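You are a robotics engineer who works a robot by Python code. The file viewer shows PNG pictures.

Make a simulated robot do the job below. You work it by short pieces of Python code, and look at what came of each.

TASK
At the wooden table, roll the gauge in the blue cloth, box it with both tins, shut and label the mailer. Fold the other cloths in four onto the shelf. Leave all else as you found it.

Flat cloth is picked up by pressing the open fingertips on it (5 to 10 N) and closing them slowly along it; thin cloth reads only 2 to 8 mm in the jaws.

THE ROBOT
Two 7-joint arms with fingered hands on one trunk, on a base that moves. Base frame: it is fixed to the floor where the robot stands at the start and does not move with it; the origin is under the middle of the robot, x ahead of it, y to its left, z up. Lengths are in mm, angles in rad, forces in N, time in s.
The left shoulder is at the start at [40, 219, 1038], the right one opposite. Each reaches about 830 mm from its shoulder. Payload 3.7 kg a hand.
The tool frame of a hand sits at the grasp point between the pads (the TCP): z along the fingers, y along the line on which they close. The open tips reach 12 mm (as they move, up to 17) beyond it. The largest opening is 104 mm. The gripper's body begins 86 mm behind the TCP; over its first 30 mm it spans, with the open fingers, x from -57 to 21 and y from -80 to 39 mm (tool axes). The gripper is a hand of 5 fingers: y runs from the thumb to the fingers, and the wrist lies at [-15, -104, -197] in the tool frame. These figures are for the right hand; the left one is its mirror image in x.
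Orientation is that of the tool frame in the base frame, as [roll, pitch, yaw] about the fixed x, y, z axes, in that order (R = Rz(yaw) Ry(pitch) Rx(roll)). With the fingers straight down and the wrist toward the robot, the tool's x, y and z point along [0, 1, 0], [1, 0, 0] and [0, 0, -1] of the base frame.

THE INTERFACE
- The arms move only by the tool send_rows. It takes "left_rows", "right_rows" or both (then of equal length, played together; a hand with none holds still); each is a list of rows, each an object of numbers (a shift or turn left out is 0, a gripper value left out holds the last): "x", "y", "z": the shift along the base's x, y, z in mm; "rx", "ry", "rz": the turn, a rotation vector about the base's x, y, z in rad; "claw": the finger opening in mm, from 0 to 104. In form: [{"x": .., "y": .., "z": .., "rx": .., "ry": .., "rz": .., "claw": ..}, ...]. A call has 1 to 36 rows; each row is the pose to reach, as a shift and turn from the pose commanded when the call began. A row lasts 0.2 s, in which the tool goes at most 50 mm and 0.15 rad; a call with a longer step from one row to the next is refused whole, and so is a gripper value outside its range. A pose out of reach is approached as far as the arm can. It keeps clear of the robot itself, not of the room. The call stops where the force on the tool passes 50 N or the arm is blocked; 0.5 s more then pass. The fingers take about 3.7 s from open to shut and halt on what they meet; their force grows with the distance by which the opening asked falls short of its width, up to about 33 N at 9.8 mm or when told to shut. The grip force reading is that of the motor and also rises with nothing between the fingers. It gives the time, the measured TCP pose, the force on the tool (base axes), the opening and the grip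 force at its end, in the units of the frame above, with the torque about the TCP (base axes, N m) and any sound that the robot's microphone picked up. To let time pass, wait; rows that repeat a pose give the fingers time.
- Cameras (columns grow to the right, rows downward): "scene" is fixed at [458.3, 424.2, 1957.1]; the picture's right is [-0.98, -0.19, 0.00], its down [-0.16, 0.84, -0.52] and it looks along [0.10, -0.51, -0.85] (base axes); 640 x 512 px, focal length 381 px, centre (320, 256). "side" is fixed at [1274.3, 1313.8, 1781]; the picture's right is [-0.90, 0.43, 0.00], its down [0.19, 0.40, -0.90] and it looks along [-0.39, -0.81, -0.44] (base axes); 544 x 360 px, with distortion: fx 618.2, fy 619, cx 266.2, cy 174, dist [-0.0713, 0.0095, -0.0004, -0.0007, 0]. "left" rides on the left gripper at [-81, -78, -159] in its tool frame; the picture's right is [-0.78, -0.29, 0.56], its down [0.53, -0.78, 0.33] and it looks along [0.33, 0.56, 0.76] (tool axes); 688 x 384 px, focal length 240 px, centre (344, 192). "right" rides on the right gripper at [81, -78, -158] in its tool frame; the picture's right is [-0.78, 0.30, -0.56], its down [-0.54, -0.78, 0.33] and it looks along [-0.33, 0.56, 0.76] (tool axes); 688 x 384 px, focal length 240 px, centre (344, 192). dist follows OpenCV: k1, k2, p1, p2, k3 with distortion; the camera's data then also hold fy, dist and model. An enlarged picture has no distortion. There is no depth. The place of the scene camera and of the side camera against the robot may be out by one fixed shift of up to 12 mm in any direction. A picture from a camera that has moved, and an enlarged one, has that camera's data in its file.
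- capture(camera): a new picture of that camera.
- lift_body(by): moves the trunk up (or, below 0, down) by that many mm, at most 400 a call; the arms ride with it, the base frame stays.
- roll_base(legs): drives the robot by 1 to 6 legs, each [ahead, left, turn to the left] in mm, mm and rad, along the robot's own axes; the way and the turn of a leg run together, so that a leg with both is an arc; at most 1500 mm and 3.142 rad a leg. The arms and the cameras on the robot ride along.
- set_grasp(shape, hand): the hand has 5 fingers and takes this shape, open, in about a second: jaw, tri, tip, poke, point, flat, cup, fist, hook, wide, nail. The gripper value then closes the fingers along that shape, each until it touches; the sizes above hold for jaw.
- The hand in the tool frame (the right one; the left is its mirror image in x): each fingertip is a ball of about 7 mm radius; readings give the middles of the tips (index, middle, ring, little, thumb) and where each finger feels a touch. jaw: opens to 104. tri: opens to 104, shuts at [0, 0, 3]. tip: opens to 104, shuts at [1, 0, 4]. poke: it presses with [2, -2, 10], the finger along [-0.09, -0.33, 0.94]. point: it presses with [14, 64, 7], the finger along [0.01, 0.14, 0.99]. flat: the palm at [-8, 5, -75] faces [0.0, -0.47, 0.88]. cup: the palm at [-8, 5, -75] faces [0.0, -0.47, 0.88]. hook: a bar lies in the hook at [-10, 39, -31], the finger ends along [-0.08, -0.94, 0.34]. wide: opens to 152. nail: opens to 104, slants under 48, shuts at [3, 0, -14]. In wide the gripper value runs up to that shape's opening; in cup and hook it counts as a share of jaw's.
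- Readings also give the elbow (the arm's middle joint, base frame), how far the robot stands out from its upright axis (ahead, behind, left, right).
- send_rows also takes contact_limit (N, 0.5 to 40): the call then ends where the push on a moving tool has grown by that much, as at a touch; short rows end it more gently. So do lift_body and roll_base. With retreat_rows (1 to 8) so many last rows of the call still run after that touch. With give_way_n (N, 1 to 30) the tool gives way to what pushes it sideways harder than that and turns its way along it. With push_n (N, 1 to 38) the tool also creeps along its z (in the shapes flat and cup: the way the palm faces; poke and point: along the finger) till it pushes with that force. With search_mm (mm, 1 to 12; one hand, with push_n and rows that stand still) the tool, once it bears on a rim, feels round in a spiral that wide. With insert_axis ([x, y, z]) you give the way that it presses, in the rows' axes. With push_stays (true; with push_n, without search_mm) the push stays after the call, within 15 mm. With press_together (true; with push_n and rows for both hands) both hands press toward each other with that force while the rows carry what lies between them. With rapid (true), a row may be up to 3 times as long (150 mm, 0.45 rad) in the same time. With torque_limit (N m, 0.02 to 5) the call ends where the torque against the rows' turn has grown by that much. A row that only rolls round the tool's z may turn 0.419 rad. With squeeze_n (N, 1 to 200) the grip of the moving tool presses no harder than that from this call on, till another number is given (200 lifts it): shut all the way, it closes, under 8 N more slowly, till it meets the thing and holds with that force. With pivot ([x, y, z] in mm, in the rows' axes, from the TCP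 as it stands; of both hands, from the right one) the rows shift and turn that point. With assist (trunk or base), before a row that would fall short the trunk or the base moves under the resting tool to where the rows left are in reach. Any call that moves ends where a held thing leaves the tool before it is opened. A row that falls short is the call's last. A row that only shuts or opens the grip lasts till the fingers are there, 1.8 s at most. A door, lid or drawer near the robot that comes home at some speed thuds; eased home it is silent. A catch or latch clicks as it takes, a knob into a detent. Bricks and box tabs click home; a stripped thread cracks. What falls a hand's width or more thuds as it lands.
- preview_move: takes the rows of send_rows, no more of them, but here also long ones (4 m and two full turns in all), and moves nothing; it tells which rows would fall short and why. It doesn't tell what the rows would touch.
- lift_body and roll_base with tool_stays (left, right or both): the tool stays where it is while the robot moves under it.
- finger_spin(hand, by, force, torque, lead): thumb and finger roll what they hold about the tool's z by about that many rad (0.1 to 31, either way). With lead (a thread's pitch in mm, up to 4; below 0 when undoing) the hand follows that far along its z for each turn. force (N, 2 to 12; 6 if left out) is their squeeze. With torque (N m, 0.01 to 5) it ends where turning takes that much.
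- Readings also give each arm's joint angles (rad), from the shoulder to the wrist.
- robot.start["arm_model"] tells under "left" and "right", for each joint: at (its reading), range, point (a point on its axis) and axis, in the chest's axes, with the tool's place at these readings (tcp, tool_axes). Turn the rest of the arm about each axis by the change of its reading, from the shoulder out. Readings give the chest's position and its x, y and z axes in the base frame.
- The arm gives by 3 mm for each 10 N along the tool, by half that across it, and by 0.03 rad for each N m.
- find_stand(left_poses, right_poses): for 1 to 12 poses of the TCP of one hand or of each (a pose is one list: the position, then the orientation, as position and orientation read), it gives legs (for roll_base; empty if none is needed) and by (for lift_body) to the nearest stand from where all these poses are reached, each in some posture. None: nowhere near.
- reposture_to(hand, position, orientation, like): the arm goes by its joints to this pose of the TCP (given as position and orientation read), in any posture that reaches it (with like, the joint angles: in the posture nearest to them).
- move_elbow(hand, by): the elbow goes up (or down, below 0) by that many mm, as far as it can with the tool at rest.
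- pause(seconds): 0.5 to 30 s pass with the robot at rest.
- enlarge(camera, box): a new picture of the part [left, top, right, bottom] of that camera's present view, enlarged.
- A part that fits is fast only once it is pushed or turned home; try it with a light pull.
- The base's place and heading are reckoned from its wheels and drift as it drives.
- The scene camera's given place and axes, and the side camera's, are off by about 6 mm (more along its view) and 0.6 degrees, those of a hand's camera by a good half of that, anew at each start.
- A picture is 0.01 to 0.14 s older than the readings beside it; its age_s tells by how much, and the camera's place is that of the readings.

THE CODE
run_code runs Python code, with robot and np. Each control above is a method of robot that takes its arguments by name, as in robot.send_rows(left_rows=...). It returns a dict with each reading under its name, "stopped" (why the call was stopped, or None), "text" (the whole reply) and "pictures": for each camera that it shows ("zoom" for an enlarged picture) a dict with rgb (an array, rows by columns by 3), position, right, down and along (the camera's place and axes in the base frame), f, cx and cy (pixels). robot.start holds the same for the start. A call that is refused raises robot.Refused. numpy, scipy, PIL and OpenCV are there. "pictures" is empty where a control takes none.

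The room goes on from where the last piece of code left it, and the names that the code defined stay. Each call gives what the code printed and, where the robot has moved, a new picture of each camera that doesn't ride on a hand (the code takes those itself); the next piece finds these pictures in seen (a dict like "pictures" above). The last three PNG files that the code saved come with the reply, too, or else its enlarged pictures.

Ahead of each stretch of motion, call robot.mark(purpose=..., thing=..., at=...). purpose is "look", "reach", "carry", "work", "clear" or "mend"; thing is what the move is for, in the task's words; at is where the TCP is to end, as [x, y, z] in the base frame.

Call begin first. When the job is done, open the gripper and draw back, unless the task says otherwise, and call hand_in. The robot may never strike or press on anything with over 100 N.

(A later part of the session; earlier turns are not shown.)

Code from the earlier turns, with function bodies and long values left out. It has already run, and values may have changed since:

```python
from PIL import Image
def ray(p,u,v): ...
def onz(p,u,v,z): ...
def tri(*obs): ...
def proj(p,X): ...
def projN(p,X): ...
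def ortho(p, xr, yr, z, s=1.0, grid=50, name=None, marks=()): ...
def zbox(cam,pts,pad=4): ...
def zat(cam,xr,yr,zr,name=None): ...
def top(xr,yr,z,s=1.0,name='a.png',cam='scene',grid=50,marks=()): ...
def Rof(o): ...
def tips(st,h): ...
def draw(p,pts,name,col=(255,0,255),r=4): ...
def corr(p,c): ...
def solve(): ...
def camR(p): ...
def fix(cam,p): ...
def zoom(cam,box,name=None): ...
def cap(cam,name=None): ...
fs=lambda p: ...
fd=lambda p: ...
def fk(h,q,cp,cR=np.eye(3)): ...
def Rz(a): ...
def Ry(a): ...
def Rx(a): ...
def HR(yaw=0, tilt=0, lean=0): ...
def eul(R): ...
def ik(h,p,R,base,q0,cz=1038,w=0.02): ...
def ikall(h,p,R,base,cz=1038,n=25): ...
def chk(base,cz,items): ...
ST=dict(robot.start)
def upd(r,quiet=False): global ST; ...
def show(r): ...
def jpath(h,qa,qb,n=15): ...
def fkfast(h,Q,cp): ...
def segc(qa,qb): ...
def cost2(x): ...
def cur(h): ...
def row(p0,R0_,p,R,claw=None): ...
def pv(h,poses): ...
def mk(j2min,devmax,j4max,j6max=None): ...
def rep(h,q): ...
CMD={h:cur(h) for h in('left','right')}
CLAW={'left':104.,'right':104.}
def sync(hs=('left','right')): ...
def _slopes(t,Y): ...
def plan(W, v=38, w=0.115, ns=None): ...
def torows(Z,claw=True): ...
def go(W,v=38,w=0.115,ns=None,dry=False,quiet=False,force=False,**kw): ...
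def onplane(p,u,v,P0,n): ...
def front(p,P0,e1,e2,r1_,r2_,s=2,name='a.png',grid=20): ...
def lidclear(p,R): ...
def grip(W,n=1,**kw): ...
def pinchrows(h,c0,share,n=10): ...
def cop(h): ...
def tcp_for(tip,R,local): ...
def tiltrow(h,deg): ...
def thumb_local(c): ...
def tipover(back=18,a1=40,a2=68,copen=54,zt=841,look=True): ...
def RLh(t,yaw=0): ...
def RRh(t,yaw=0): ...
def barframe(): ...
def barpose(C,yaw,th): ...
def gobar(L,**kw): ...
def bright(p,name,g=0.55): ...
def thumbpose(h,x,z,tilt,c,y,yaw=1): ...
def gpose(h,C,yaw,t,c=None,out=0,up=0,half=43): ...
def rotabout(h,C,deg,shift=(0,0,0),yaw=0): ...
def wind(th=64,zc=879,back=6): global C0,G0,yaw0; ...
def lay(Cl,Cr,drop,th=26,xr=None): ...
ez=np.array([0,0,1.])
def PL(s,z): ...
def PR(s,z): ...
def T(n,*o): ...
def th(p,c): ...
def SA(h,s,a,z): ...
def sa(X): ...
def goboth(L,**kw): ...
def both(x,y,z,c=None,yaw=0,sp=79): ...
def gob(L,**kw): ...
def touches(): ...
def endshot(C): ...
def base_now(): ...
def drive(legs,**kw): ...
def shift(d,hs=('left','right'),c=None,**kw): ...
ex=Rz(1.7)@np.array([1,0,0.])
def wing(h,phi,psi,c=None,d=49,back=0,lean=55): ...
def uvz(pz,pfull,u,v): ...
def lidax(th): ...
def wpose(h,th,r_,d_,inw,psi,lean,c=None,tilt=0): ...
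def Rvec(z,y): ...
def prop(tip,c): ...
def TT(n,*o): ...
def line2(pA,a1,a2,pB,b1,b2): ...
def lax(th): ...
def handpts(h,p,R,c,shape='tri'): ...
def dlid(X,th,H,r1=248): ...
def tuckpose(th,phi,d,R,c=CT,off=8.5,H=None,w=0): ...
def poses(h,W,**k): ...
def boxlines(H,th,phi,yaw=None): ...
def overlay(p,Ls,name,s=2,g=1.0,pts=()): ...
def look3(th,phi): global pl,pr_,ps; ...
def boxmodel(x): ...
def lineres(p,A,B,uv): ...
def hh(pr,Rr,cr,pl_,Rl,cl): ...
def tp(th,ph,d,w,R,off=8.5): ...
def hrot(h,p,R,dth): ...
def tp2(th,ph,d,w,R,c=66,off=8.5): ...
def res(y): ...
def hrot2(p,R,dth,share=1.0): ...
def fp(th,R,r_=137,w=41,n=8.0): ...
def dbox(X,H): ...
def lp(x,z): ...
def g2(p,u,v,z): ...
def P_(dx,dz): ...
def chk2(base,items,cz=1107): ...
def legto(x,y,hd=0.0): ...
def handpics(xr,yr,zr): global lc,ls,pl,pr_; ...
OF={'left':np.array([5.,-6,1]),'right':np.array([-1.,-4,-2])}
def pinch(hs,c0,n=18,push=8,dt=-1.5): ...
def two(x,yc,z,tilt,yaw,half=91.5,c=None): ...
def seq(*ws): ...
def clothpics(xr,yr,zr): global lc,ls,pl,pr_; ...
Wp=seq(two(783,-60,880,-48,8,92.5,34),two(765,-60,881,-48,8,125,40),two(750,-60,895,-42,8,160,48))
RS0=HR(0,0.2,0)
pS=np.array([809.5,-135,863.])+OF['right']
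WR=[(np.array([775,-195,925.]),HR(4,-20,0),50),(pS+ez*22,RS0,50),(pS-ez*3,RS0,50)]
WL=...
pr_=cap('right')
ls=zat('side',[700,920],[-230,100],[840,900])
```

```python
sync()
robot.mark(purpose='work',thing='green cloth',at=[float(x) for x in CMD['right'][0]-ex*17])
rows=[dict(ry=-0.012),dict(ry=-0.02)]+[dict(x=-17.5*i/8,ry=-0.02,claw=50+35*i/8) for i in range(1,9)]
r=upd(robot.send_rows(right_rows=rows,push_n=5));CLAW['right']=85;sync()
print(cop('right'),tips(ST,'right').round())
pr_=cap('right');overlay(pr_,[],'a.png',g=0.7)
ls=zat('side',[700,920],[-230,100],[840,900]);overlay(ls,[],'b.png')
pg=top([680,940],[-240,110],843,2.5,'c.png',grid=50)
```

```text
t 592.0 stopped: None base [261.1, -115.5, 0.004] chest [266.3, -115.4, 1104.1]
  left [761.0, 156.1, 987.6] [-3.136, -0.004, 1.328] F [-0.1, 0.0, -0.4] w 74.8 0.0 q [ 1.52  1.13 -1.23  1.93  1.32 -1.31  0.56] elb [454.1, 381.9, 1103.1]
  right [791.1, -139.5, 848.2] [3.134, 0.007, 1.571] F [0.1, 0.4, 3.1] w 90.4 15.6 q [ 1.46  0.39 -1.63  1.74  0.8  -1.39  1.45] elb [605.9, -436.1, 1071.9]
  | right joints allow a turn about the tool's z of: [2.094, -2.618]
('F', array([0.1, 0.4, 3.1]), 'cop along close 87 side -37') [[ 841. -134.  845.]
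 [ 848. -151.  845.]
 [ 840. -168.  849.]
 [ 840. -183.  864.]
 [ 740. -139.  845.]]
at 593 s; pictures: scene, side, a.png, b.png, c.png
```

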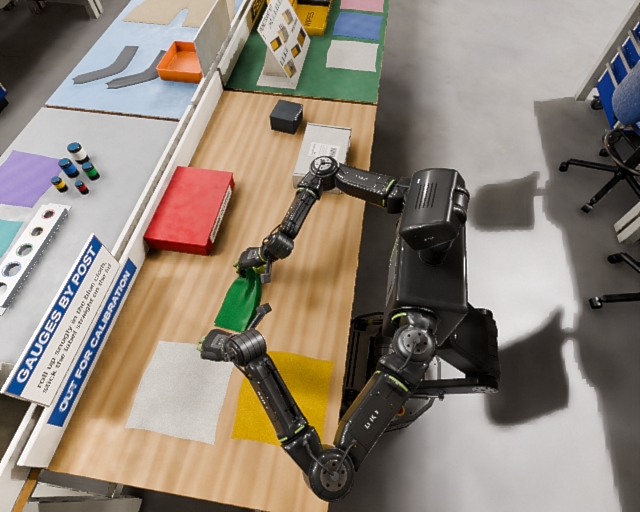

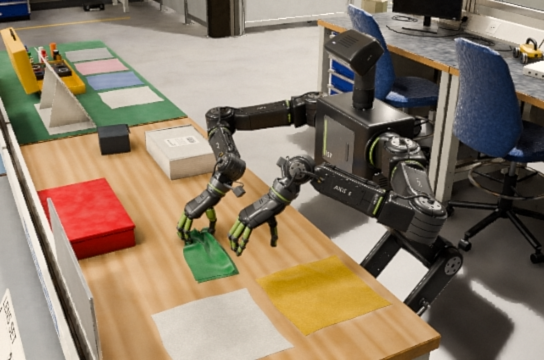

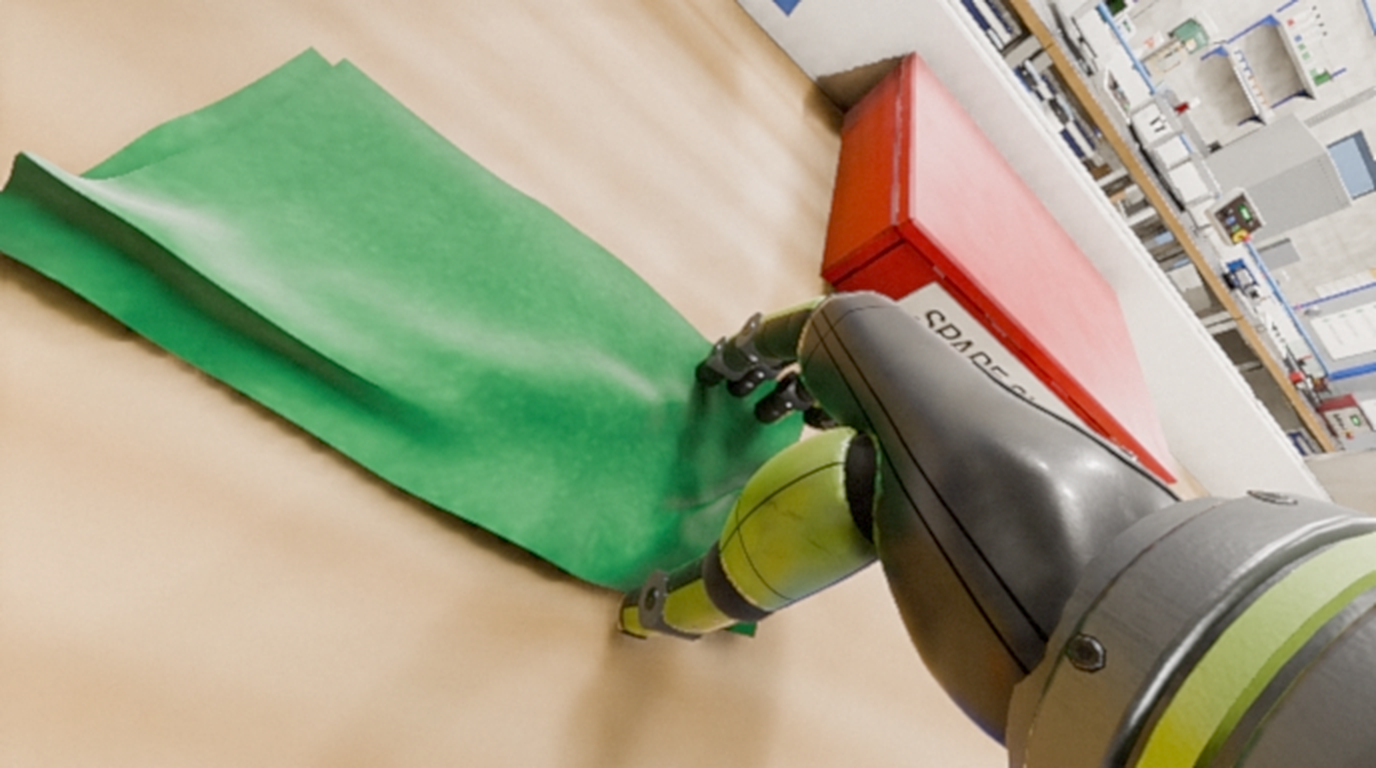

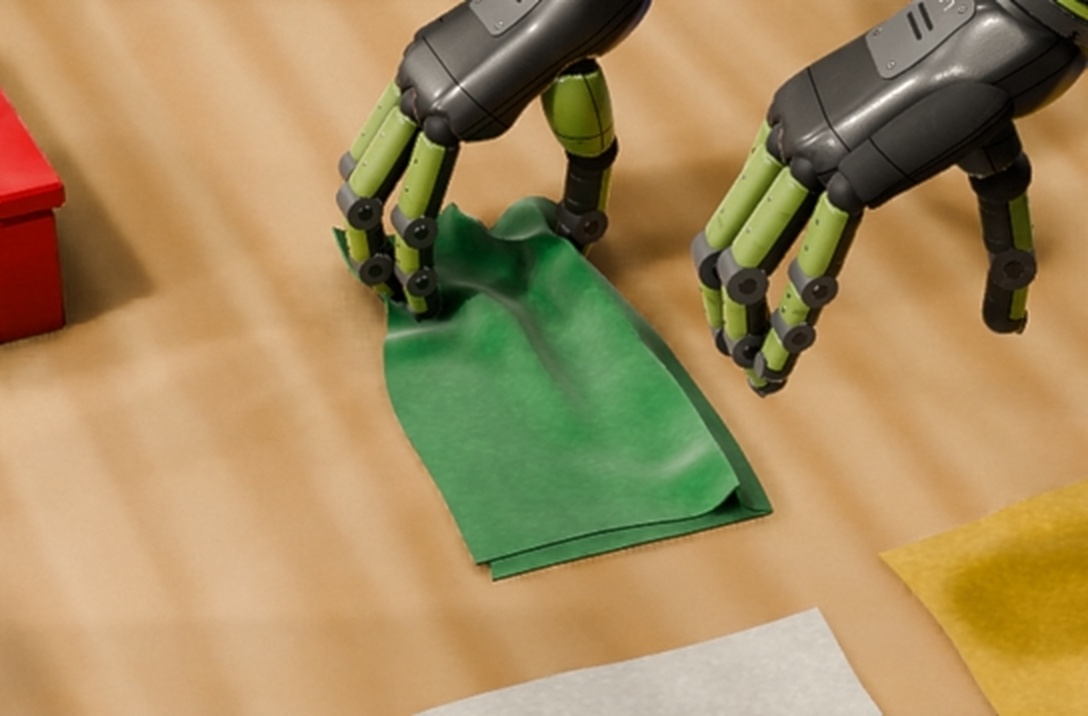

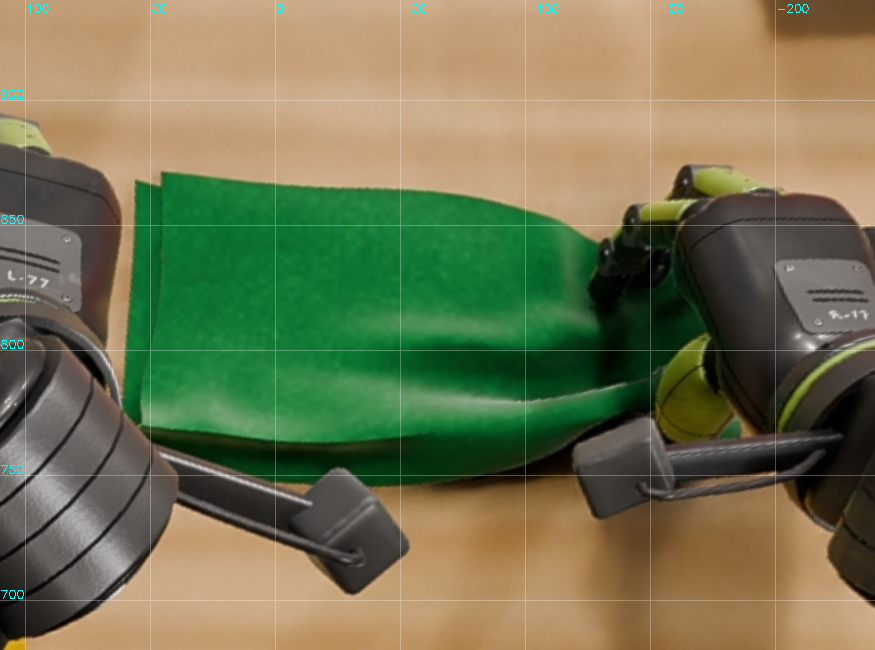

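```python
rr=robot.capture(camera='right');print([k for k in rr if k!='pictures']);print(rr['text'][:1500])
pr_=cap('right');overlay(pr_,[],'a.png',g=0.7)
ls=zat('side',[700,920],[-230,100],[840,900]);overlay(ls,[],'b.png')
```

```text
['stopped', 'text', 'taken']
taken
at 593 s; pictures: a.png, b.png
```

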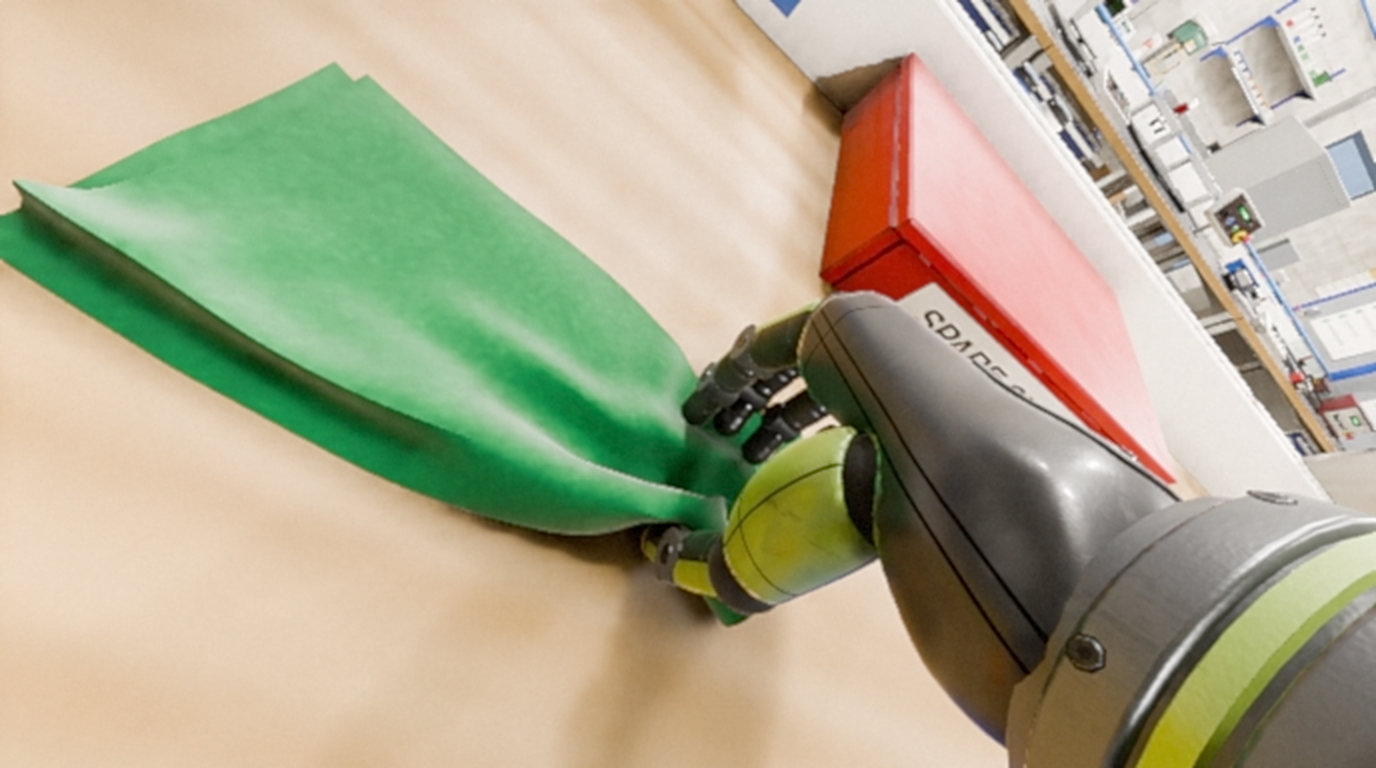

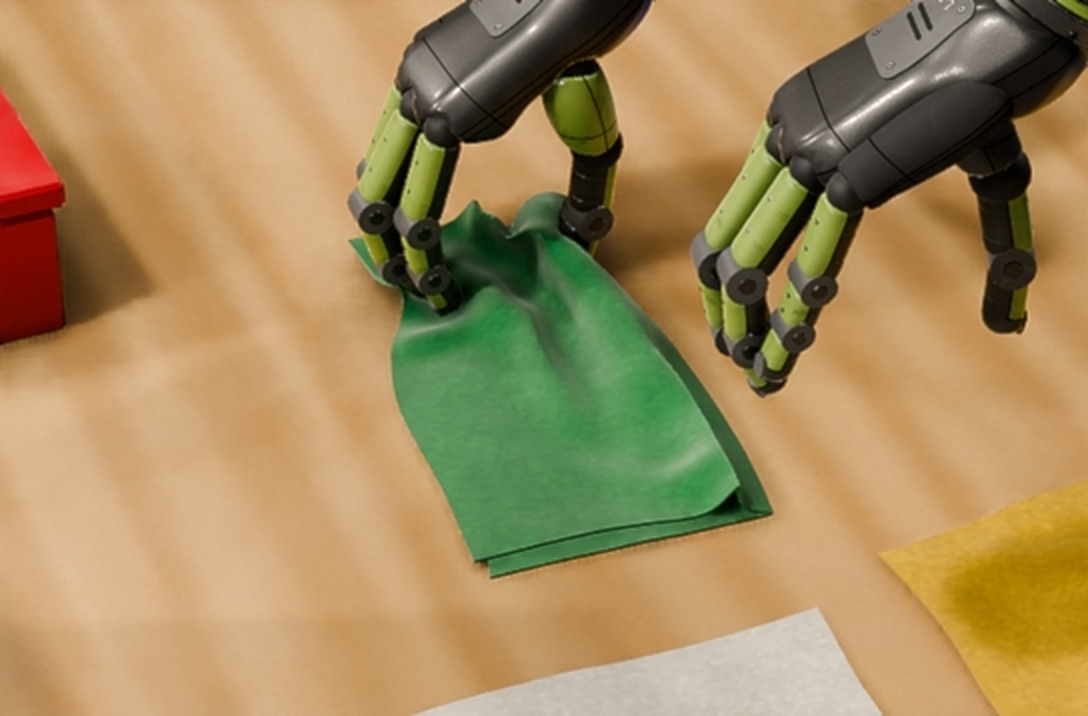

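```python
robot.mark(purpose='mend',thing='green cloth',at=[795,-140,885])
rows=[dict(claw=104),dict(claw=104,x=4),dict(claw=104,x=4,z=14),dict(claw=104,x=4,z=38)]
r=upd(robot.send_rows(right_rows=rows));CLAW['right']=104;sync()
pr_=cap('right');overlay(pr_,[],'a.png',g=0.7)
ls=zat('side',[700,920],[-230,100],[840,900]);overlay(ls,[],'b.png')
pg=top([680,940],[-240,110],843,2.5,'c.png',grid=50)
```

```text
t 600.0 stopped: None base [261.1, -115.5, 0.004] chest [266.6, -115.3, 1104.0]
  left [761.0, 156.3, 987.6] [-3.136, -0.004, 1.328] F [-0.2, 0.0, -0.3] w 74.8 0.0 q [ 1.52  1.13 -1.23  1.94  1.32 -1.31  0.56] elb [453.1, 382.9, 1103.0]
  right [793.9, -140.1, 884.6] [3.14, 0.005, 1.571] F [-0.6, 0.7, -0.2] w 98.3 0.0 q [ 1.52  0.4  -1.57  1.75  0.88 -1.44  1.41] elb [606.0, -438.0, 1087.9]
  | right joints allow a turn about the tool's z of: [2.094, -2.618]
at 600 s; pictures: scene, side, a.png, b.png, c.png
```

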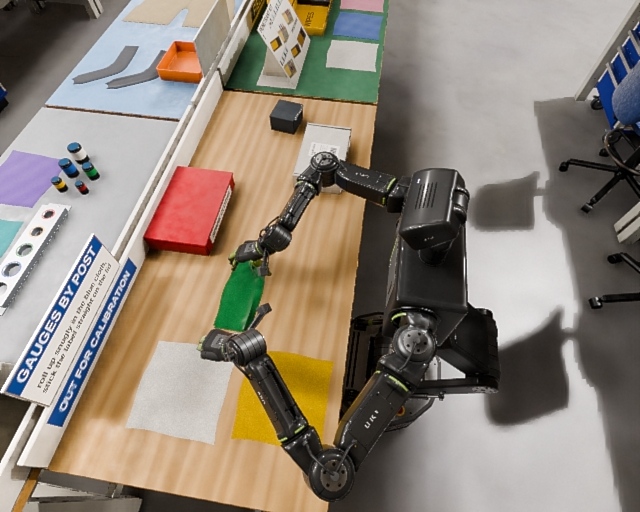

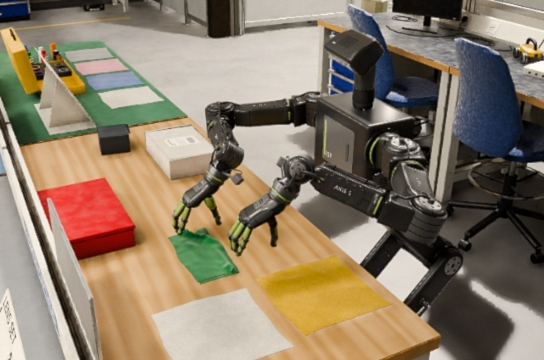

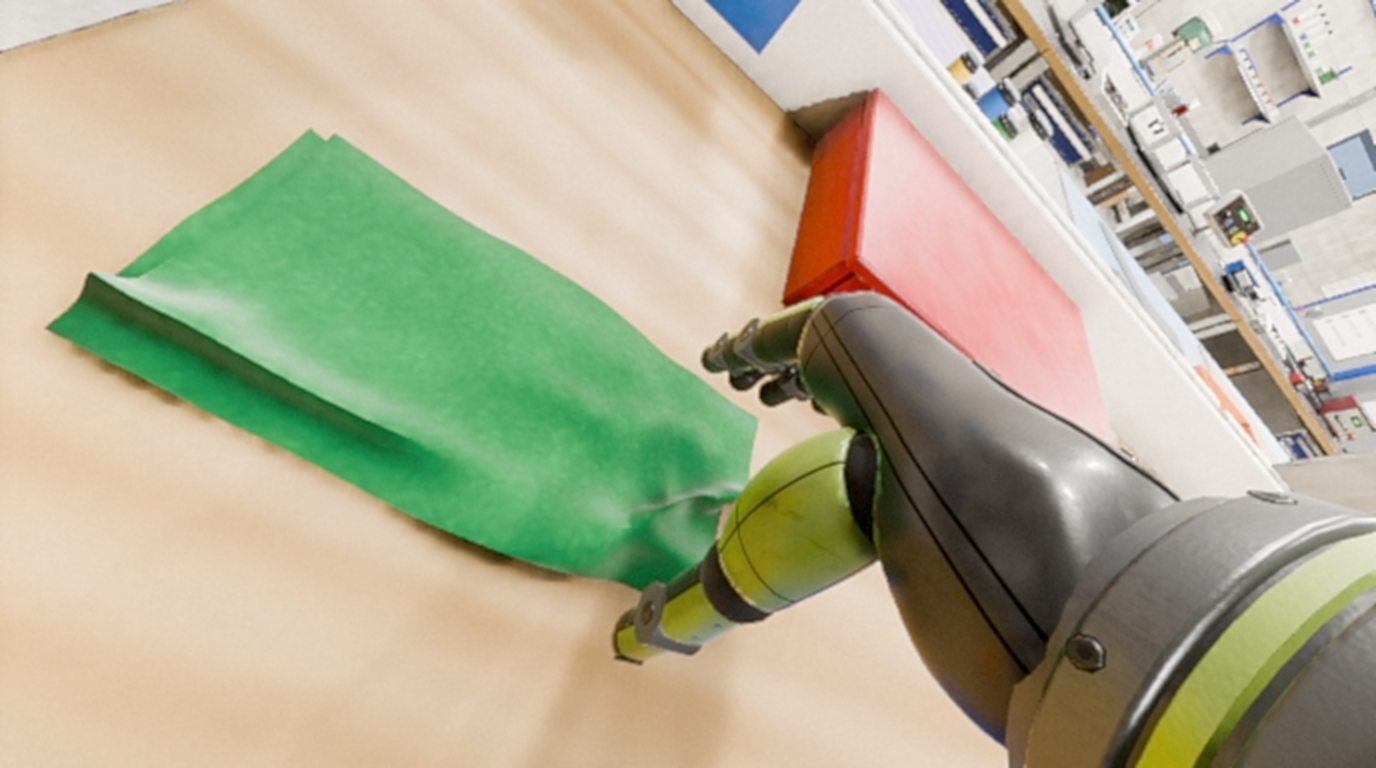

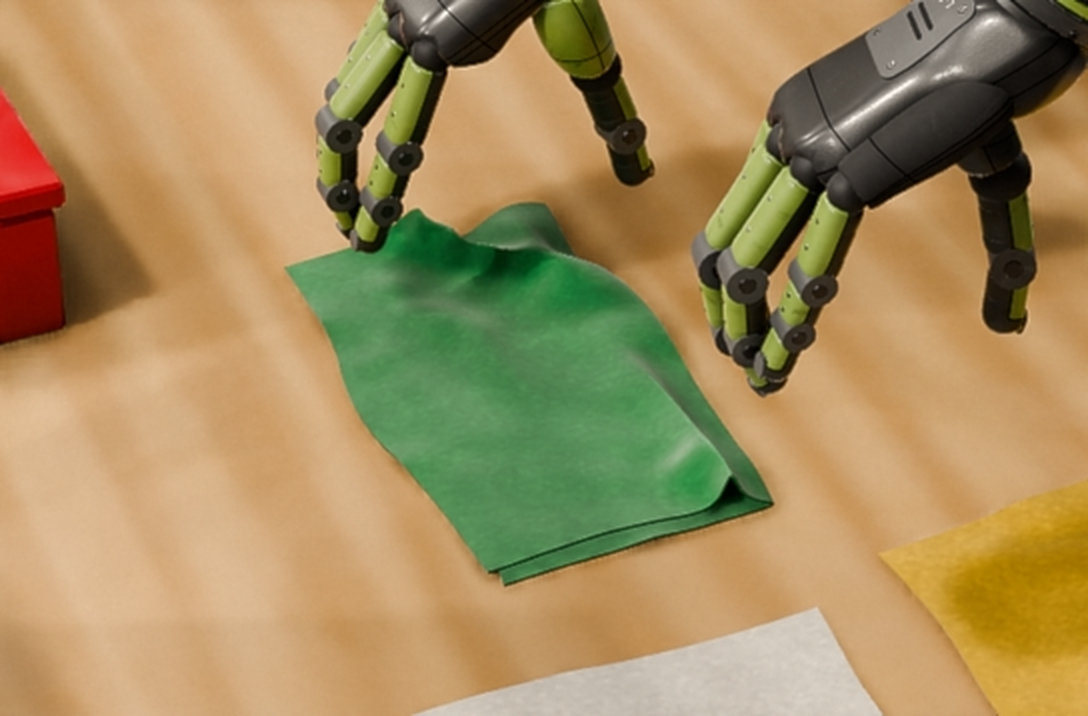

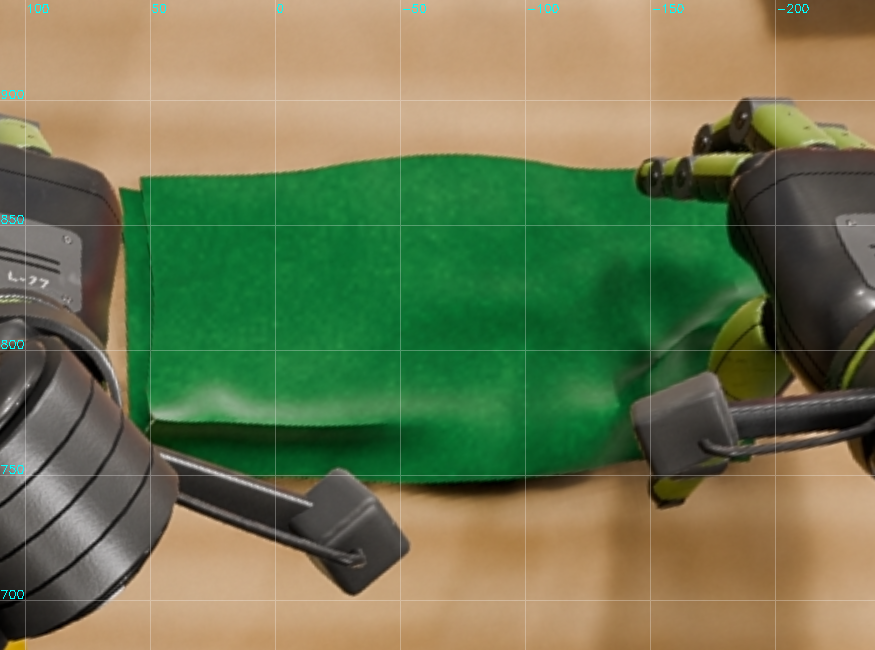

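```python
R2=HR(90,0.1,0)
p2=np.array([809,-68,855.])+OF['right']
WR=[(np.array([803,-105,895.]),HR(45,0,0),90),(p2+ez*22,R2,80)]
robot.mark(purpose='reach',thing='green cloth',at=[float(x) for x in p2])
r=go({'right':WR},w=0.13)
P=tips(ST,'right')[[0,1,4]]-OF['right']
lc=zat('scene',[700,920],[-230,100],[840,900]);overlay(lc,[],'a.png',pts=P)
ls=zat('side',[700,920],[-230,100],[840,900]);overlay(ls,[],'b.png',pts=P)
pr_=cap('right');ortho(pr_,[700,920],[-220,90],840,2.5,50,'c.png',marks=tips(ST,'right')[[0,1,4]])
```

```text
t 603.2 stopped: None base [261.1, -115.5, 0.004] chest [267.1, -115.2, 1103.9]
  left [761.1, 156.1, 987.6] [-3.136, -0.004, 1.328] F [0.0, -0.2, -0.2] w 75.0 0.1 q [ 1.52  1.13 -1.23  1.94  1.32 -1.31  0.56] elb [453.1, 382.9, 1103.0]
  right [808.2, -71.9, 874.8] [3.141, 0.003, -3.136] F [-0.6, 0.7, 0.1] w 77.8 0.0 q [ 1.42  0.23 -1.39  1.11  1.81 -1.15 -0.8 ] elb [616.1, -387.9, 1060.0]
  | right joints allow a turn about the tool's z of: [2.967, -0.698]
at 603 s; pictures: scene, side, a.png, b.png, c.png
```

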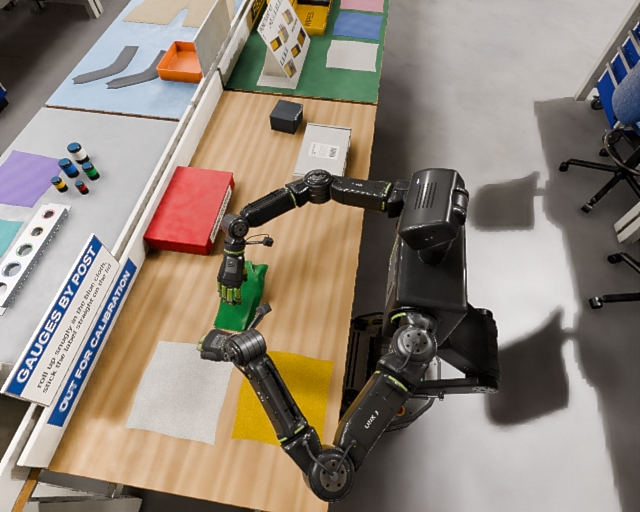

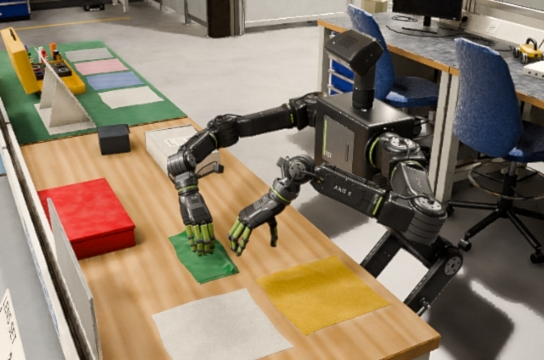

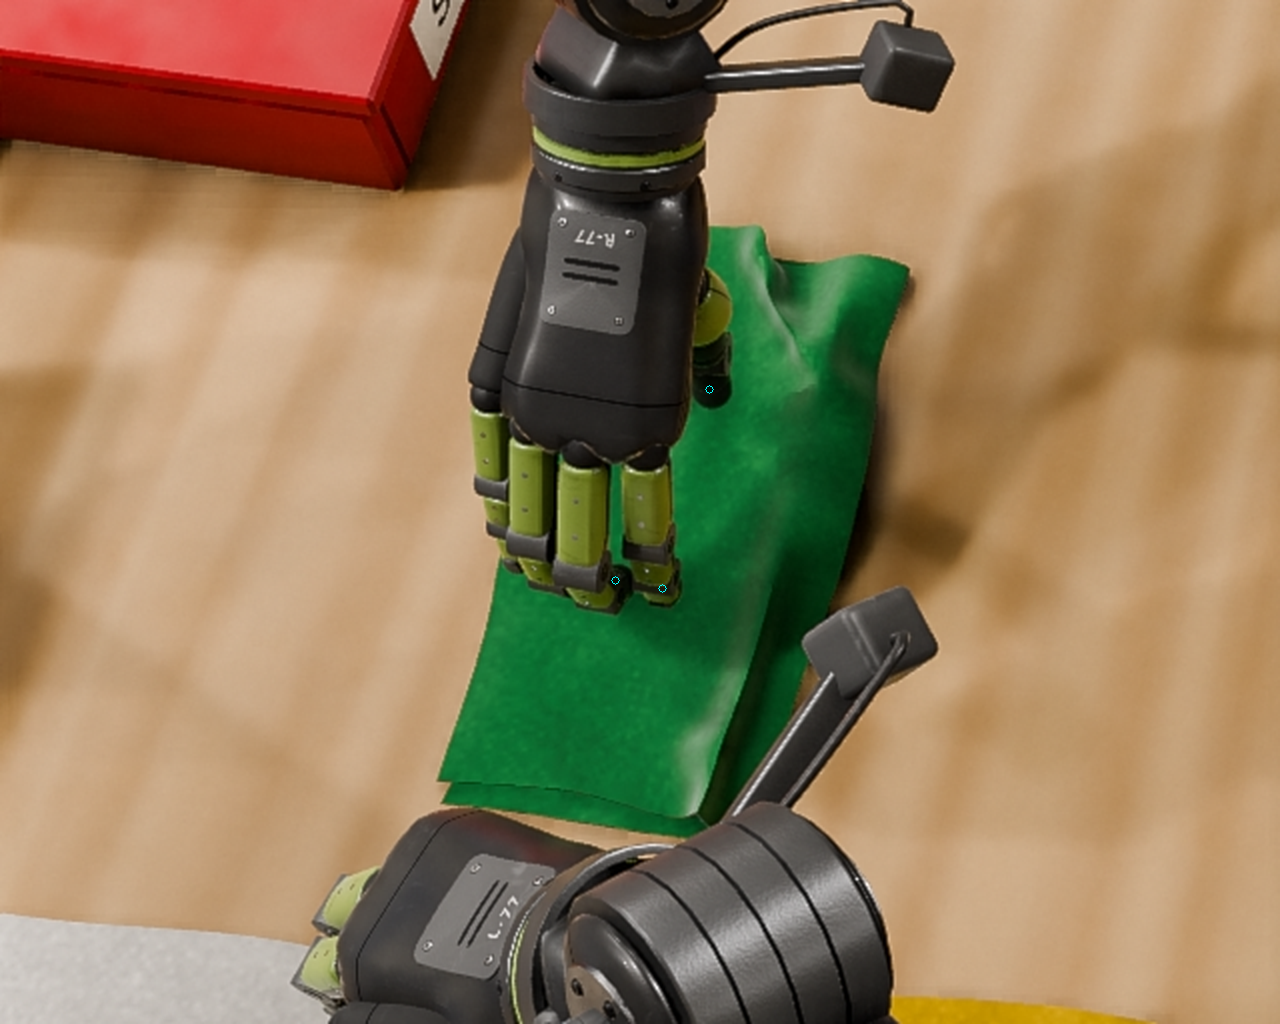

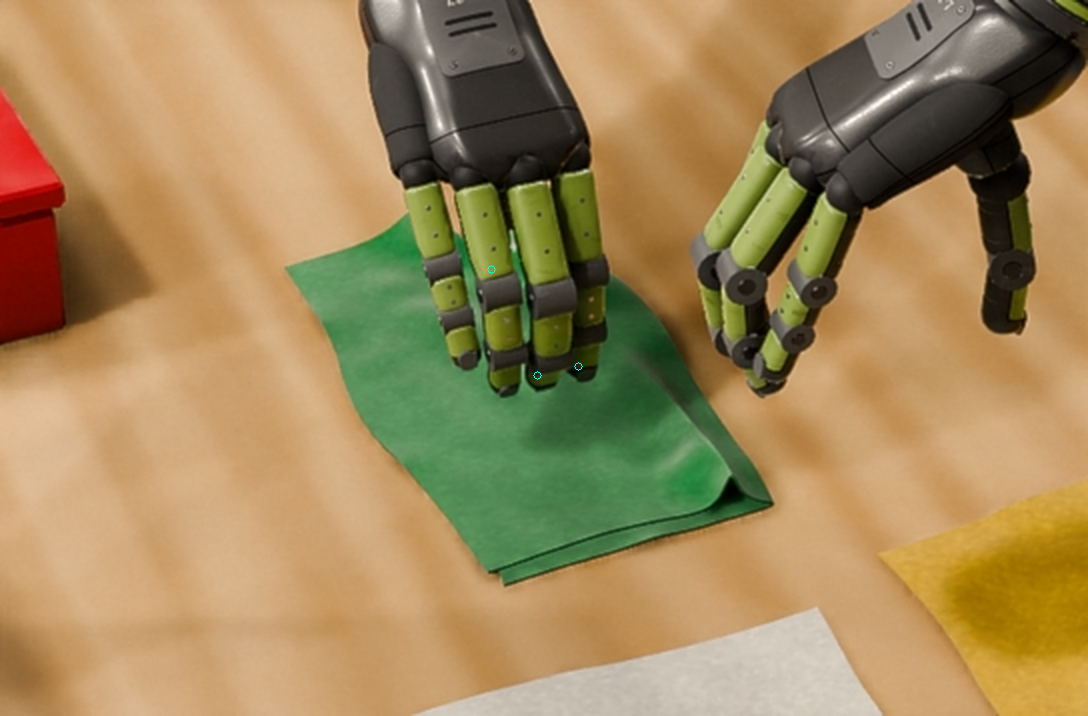

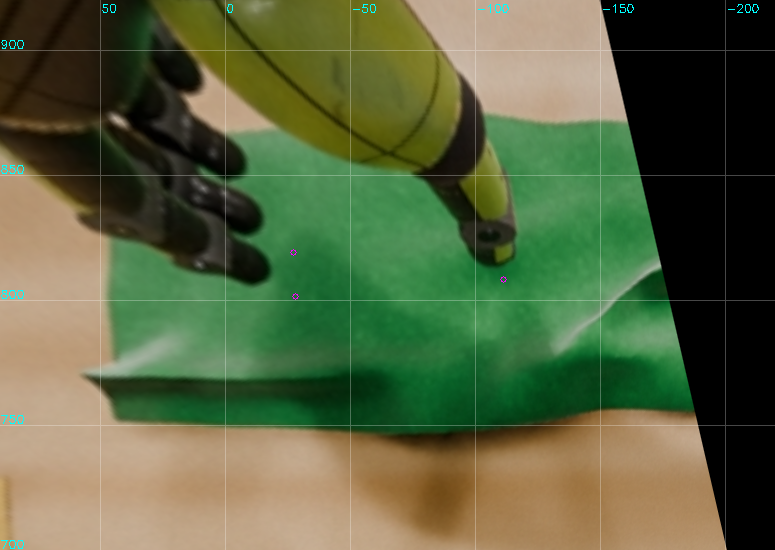

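```python
print(onz(lc,908/2,266/2,846),onz(ls,286/2,267/2,843),onz(lc,439/2,780/2,843),onz(lc,441/2,803/2,841))
def wrench(h): return np.array(ST[h+'_contact_force']),np.array(ST[h+'_ft_torque'])*1000
def cop2(h,w0):
    F,Tq=wrench(h);F=F-w0[0];Tq=Tq-w0[1]
    r=np.array([(-Tq[1]-10*F[0])/F[2],(Tq[0]-10*F[1])/F[2],0]);return r@cur(h)[1][:,1],F[2]
def press_pinch(tg,c0=80,n=18,push=8,dt=-1.2,target=-6):
    hs=list(tg);w0={h:wrench(h) for h in hs}
    go({h:[(tg[h],CMD[h][1],None)] for h in hs},ns=[2],quiet=True)
    go({h:[(CMD[h][0],CMD[h][1],None)] for h in hs},ns=[5],push_n=push,quiet=True)
    A={}
    for h in hs:
        c,Fz=cop2(h,w0[h]);e=c-target
        d0=0 if abs(e)<10 else -(0.016*e+0.35*np.sign(e)*(abs(c)>40))
        print(h,'Fz %.1f cop %.0f tilt fix %.2f'%(Fz,c,d0),ST[h+'_position'],ST[h+'_gripper_width'])
        ax=cur(h)[1][:,0];rows=[]
        def row(a,c=None):
            rv=ax*np.radians(a);d=dict(rx=float(rv[0]),ry=float(rv[1]),rz=float(rv[2]))
            if c is not None: d['claw']=float(c)
            return d
        rows=[row(d0),row(d0)]+[row(d0+dt*i/n,c0*(1-i/n)) for i in range(1,n+1)]
        A[h+'_rows']=rows+[rows[-1]]
    r=upd(robot.send_rows(**A,push_n=push));sync(hs)
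    for h in hs: CLAW[h]=0
    return r
robot.mark(purpose='work',thing='green cloth',at=[float(x) for x in p2])
r=press_pinch({'right':CMD['right'][0]+np.array([0,0,-19.])})
lc=zat('scene',[700,920],[-230,100],[840,900]);overlay(lc,[],'a.png')
ls=zat('side',[700,920],[-230,100],[840,900]);overlay(ls,[],'b.png')
pr_=cap('right');pl=cap('left');Image.fromarray(np.vstack([pl['rgb'],pr_['rgb']])).save('c.png')
```

```text
[ 755.99 -188.74  846.  ] [ 872.84 -191.42  843.  ] [868.84  53.79 843.  ] [865.88  61.47 841.  ]
right Fz 8.0 cop -7 tilt fix 0.00 [808.7, -71.1, 848.5] 80.9
t 609.9 stopped: None base [261.1, -115.5, 0.004] chest [266.3, -115.2, 1103.9]
  left [761.0, 156.0, 987.4] [-3.136, -0.004, 1.328] F [-0.1, -0.1, -0.2] w 75.0 0.0 q [ 1.52  1.13 -1.23  1.94  1.31 -1.31  0.56] elb [454.0, 382.2, 1103.1]
  right [810.5, -70.3, 848.5] [3.114, 0.007, 3.141] F [0.3, 1.0, 8.1] w 9.0 33.5 q [ 1.35  0.23 -1.38  1.09  1.8  -1.1  -0.84] elb [612.9, -387.8, 1041.0]
  | right joints allow a turn about the tool's z of: [2.967, -0.524]
at 610 s; pictures: scene, side, a.png, b.png, c.png
```

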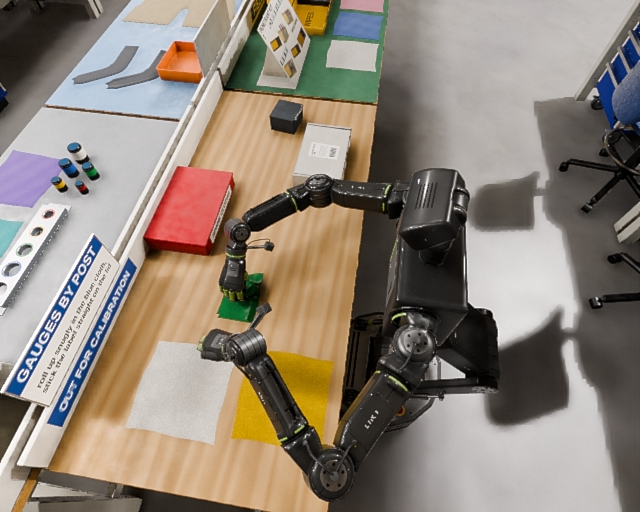

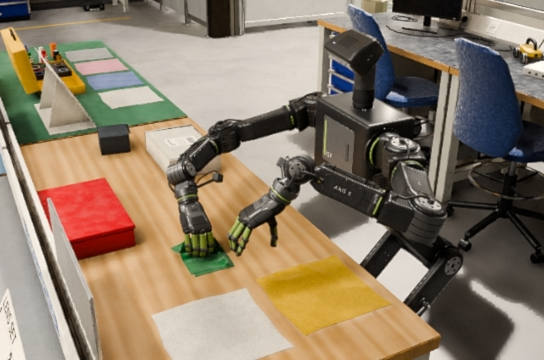

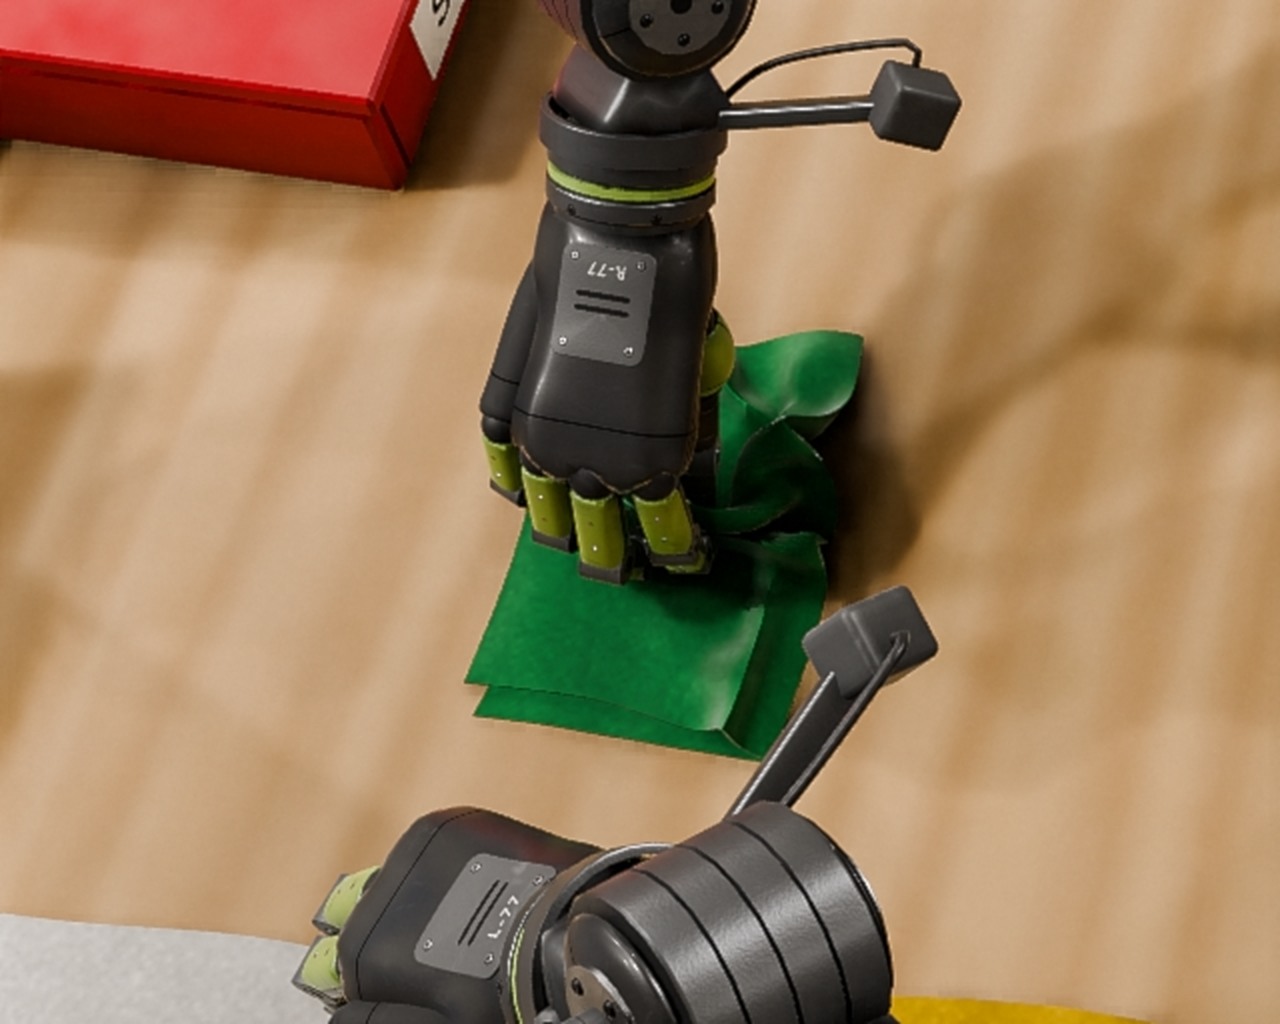

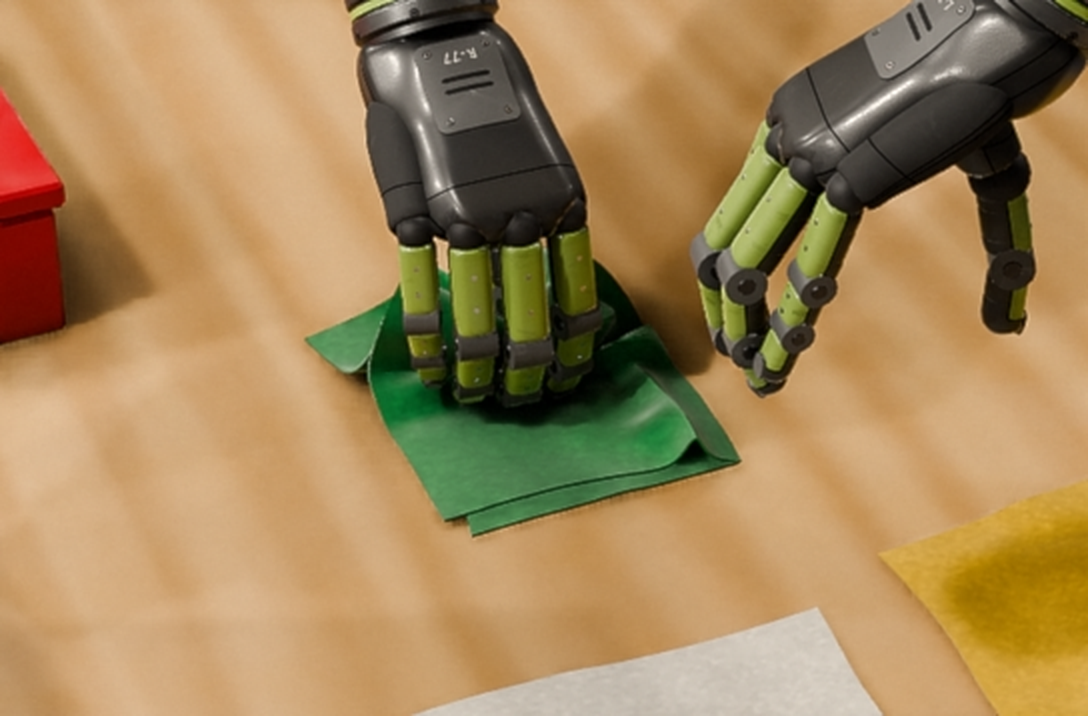

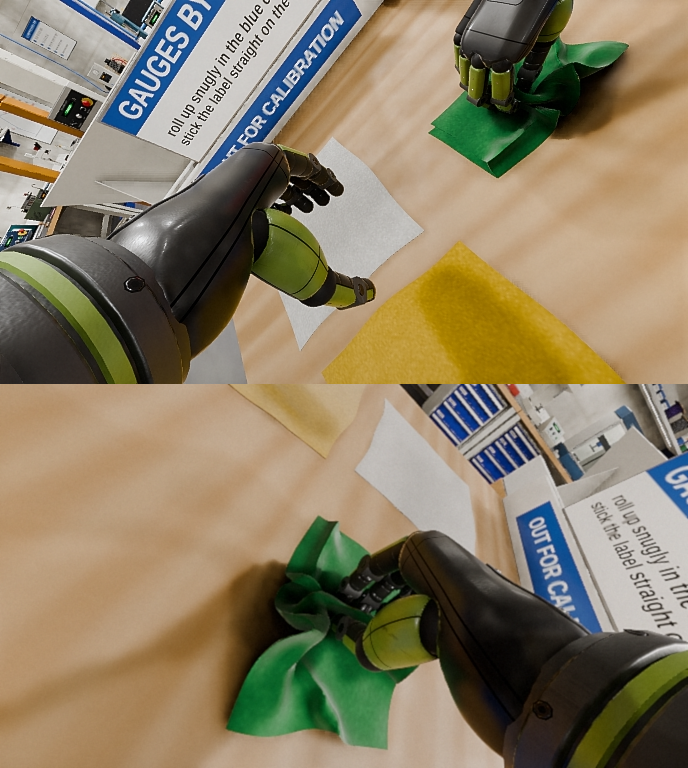

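```python
WR=[(np.array([811,-71,905.]),HR(90,-2,0),None),(np.array([825,-85,975.]),HR(72,-8,0),None),(np.array([870,-140,1030.]),HR(42,-20,0),None)]
robot.mark(purpose='carry',thing='green cloth',at=[1100,-270,1010])
r=go({'right':WR},v=[12,16,22],w=0.1);sync()
lc=zat('scene',[790,960],[-230,-50],[900,1060]);overlay(lc,[],'a.png')
ls=zat('side',[790,960],[-230,-50],[900,1060]);overlay(ls,[],'b.png')
pr_=cap('right');pl=cap('left');Image.fromarray(np.vstack([pl['rgb'],pr_['rgb']])).save('c.png')
```

```text
t 613.7 stopped: None base [261.1, -115.5, 0.004] chest [266.5, -116.0, 1103.4]
  left [760.9, 155.7, 987.3] [-3.136, -0.004, 1.328] F [-0.2, 0.0, -0.2] w 75.0 0.1 q [ 1.53  1.13 -1.24  1.94  1.32 -1.31  0.56] elb [453.1, 383.1, 1104.0]
  right [868.1, -141.8, 1024.9] [2.803, -0.006, 2.309] F [-0.4, 0.6, -0.5] w 4.8 33.1 q [ 1.61  0.59 -1.39  1.57  1.32 -0.82  0.34] elb [581.0, -494.1, 1118.1]
  | right joints allow a turn about the tool's z of: [2.793, -1.571]
at 614 s; pictures: scene, side, a.png, b.png, c.png
```

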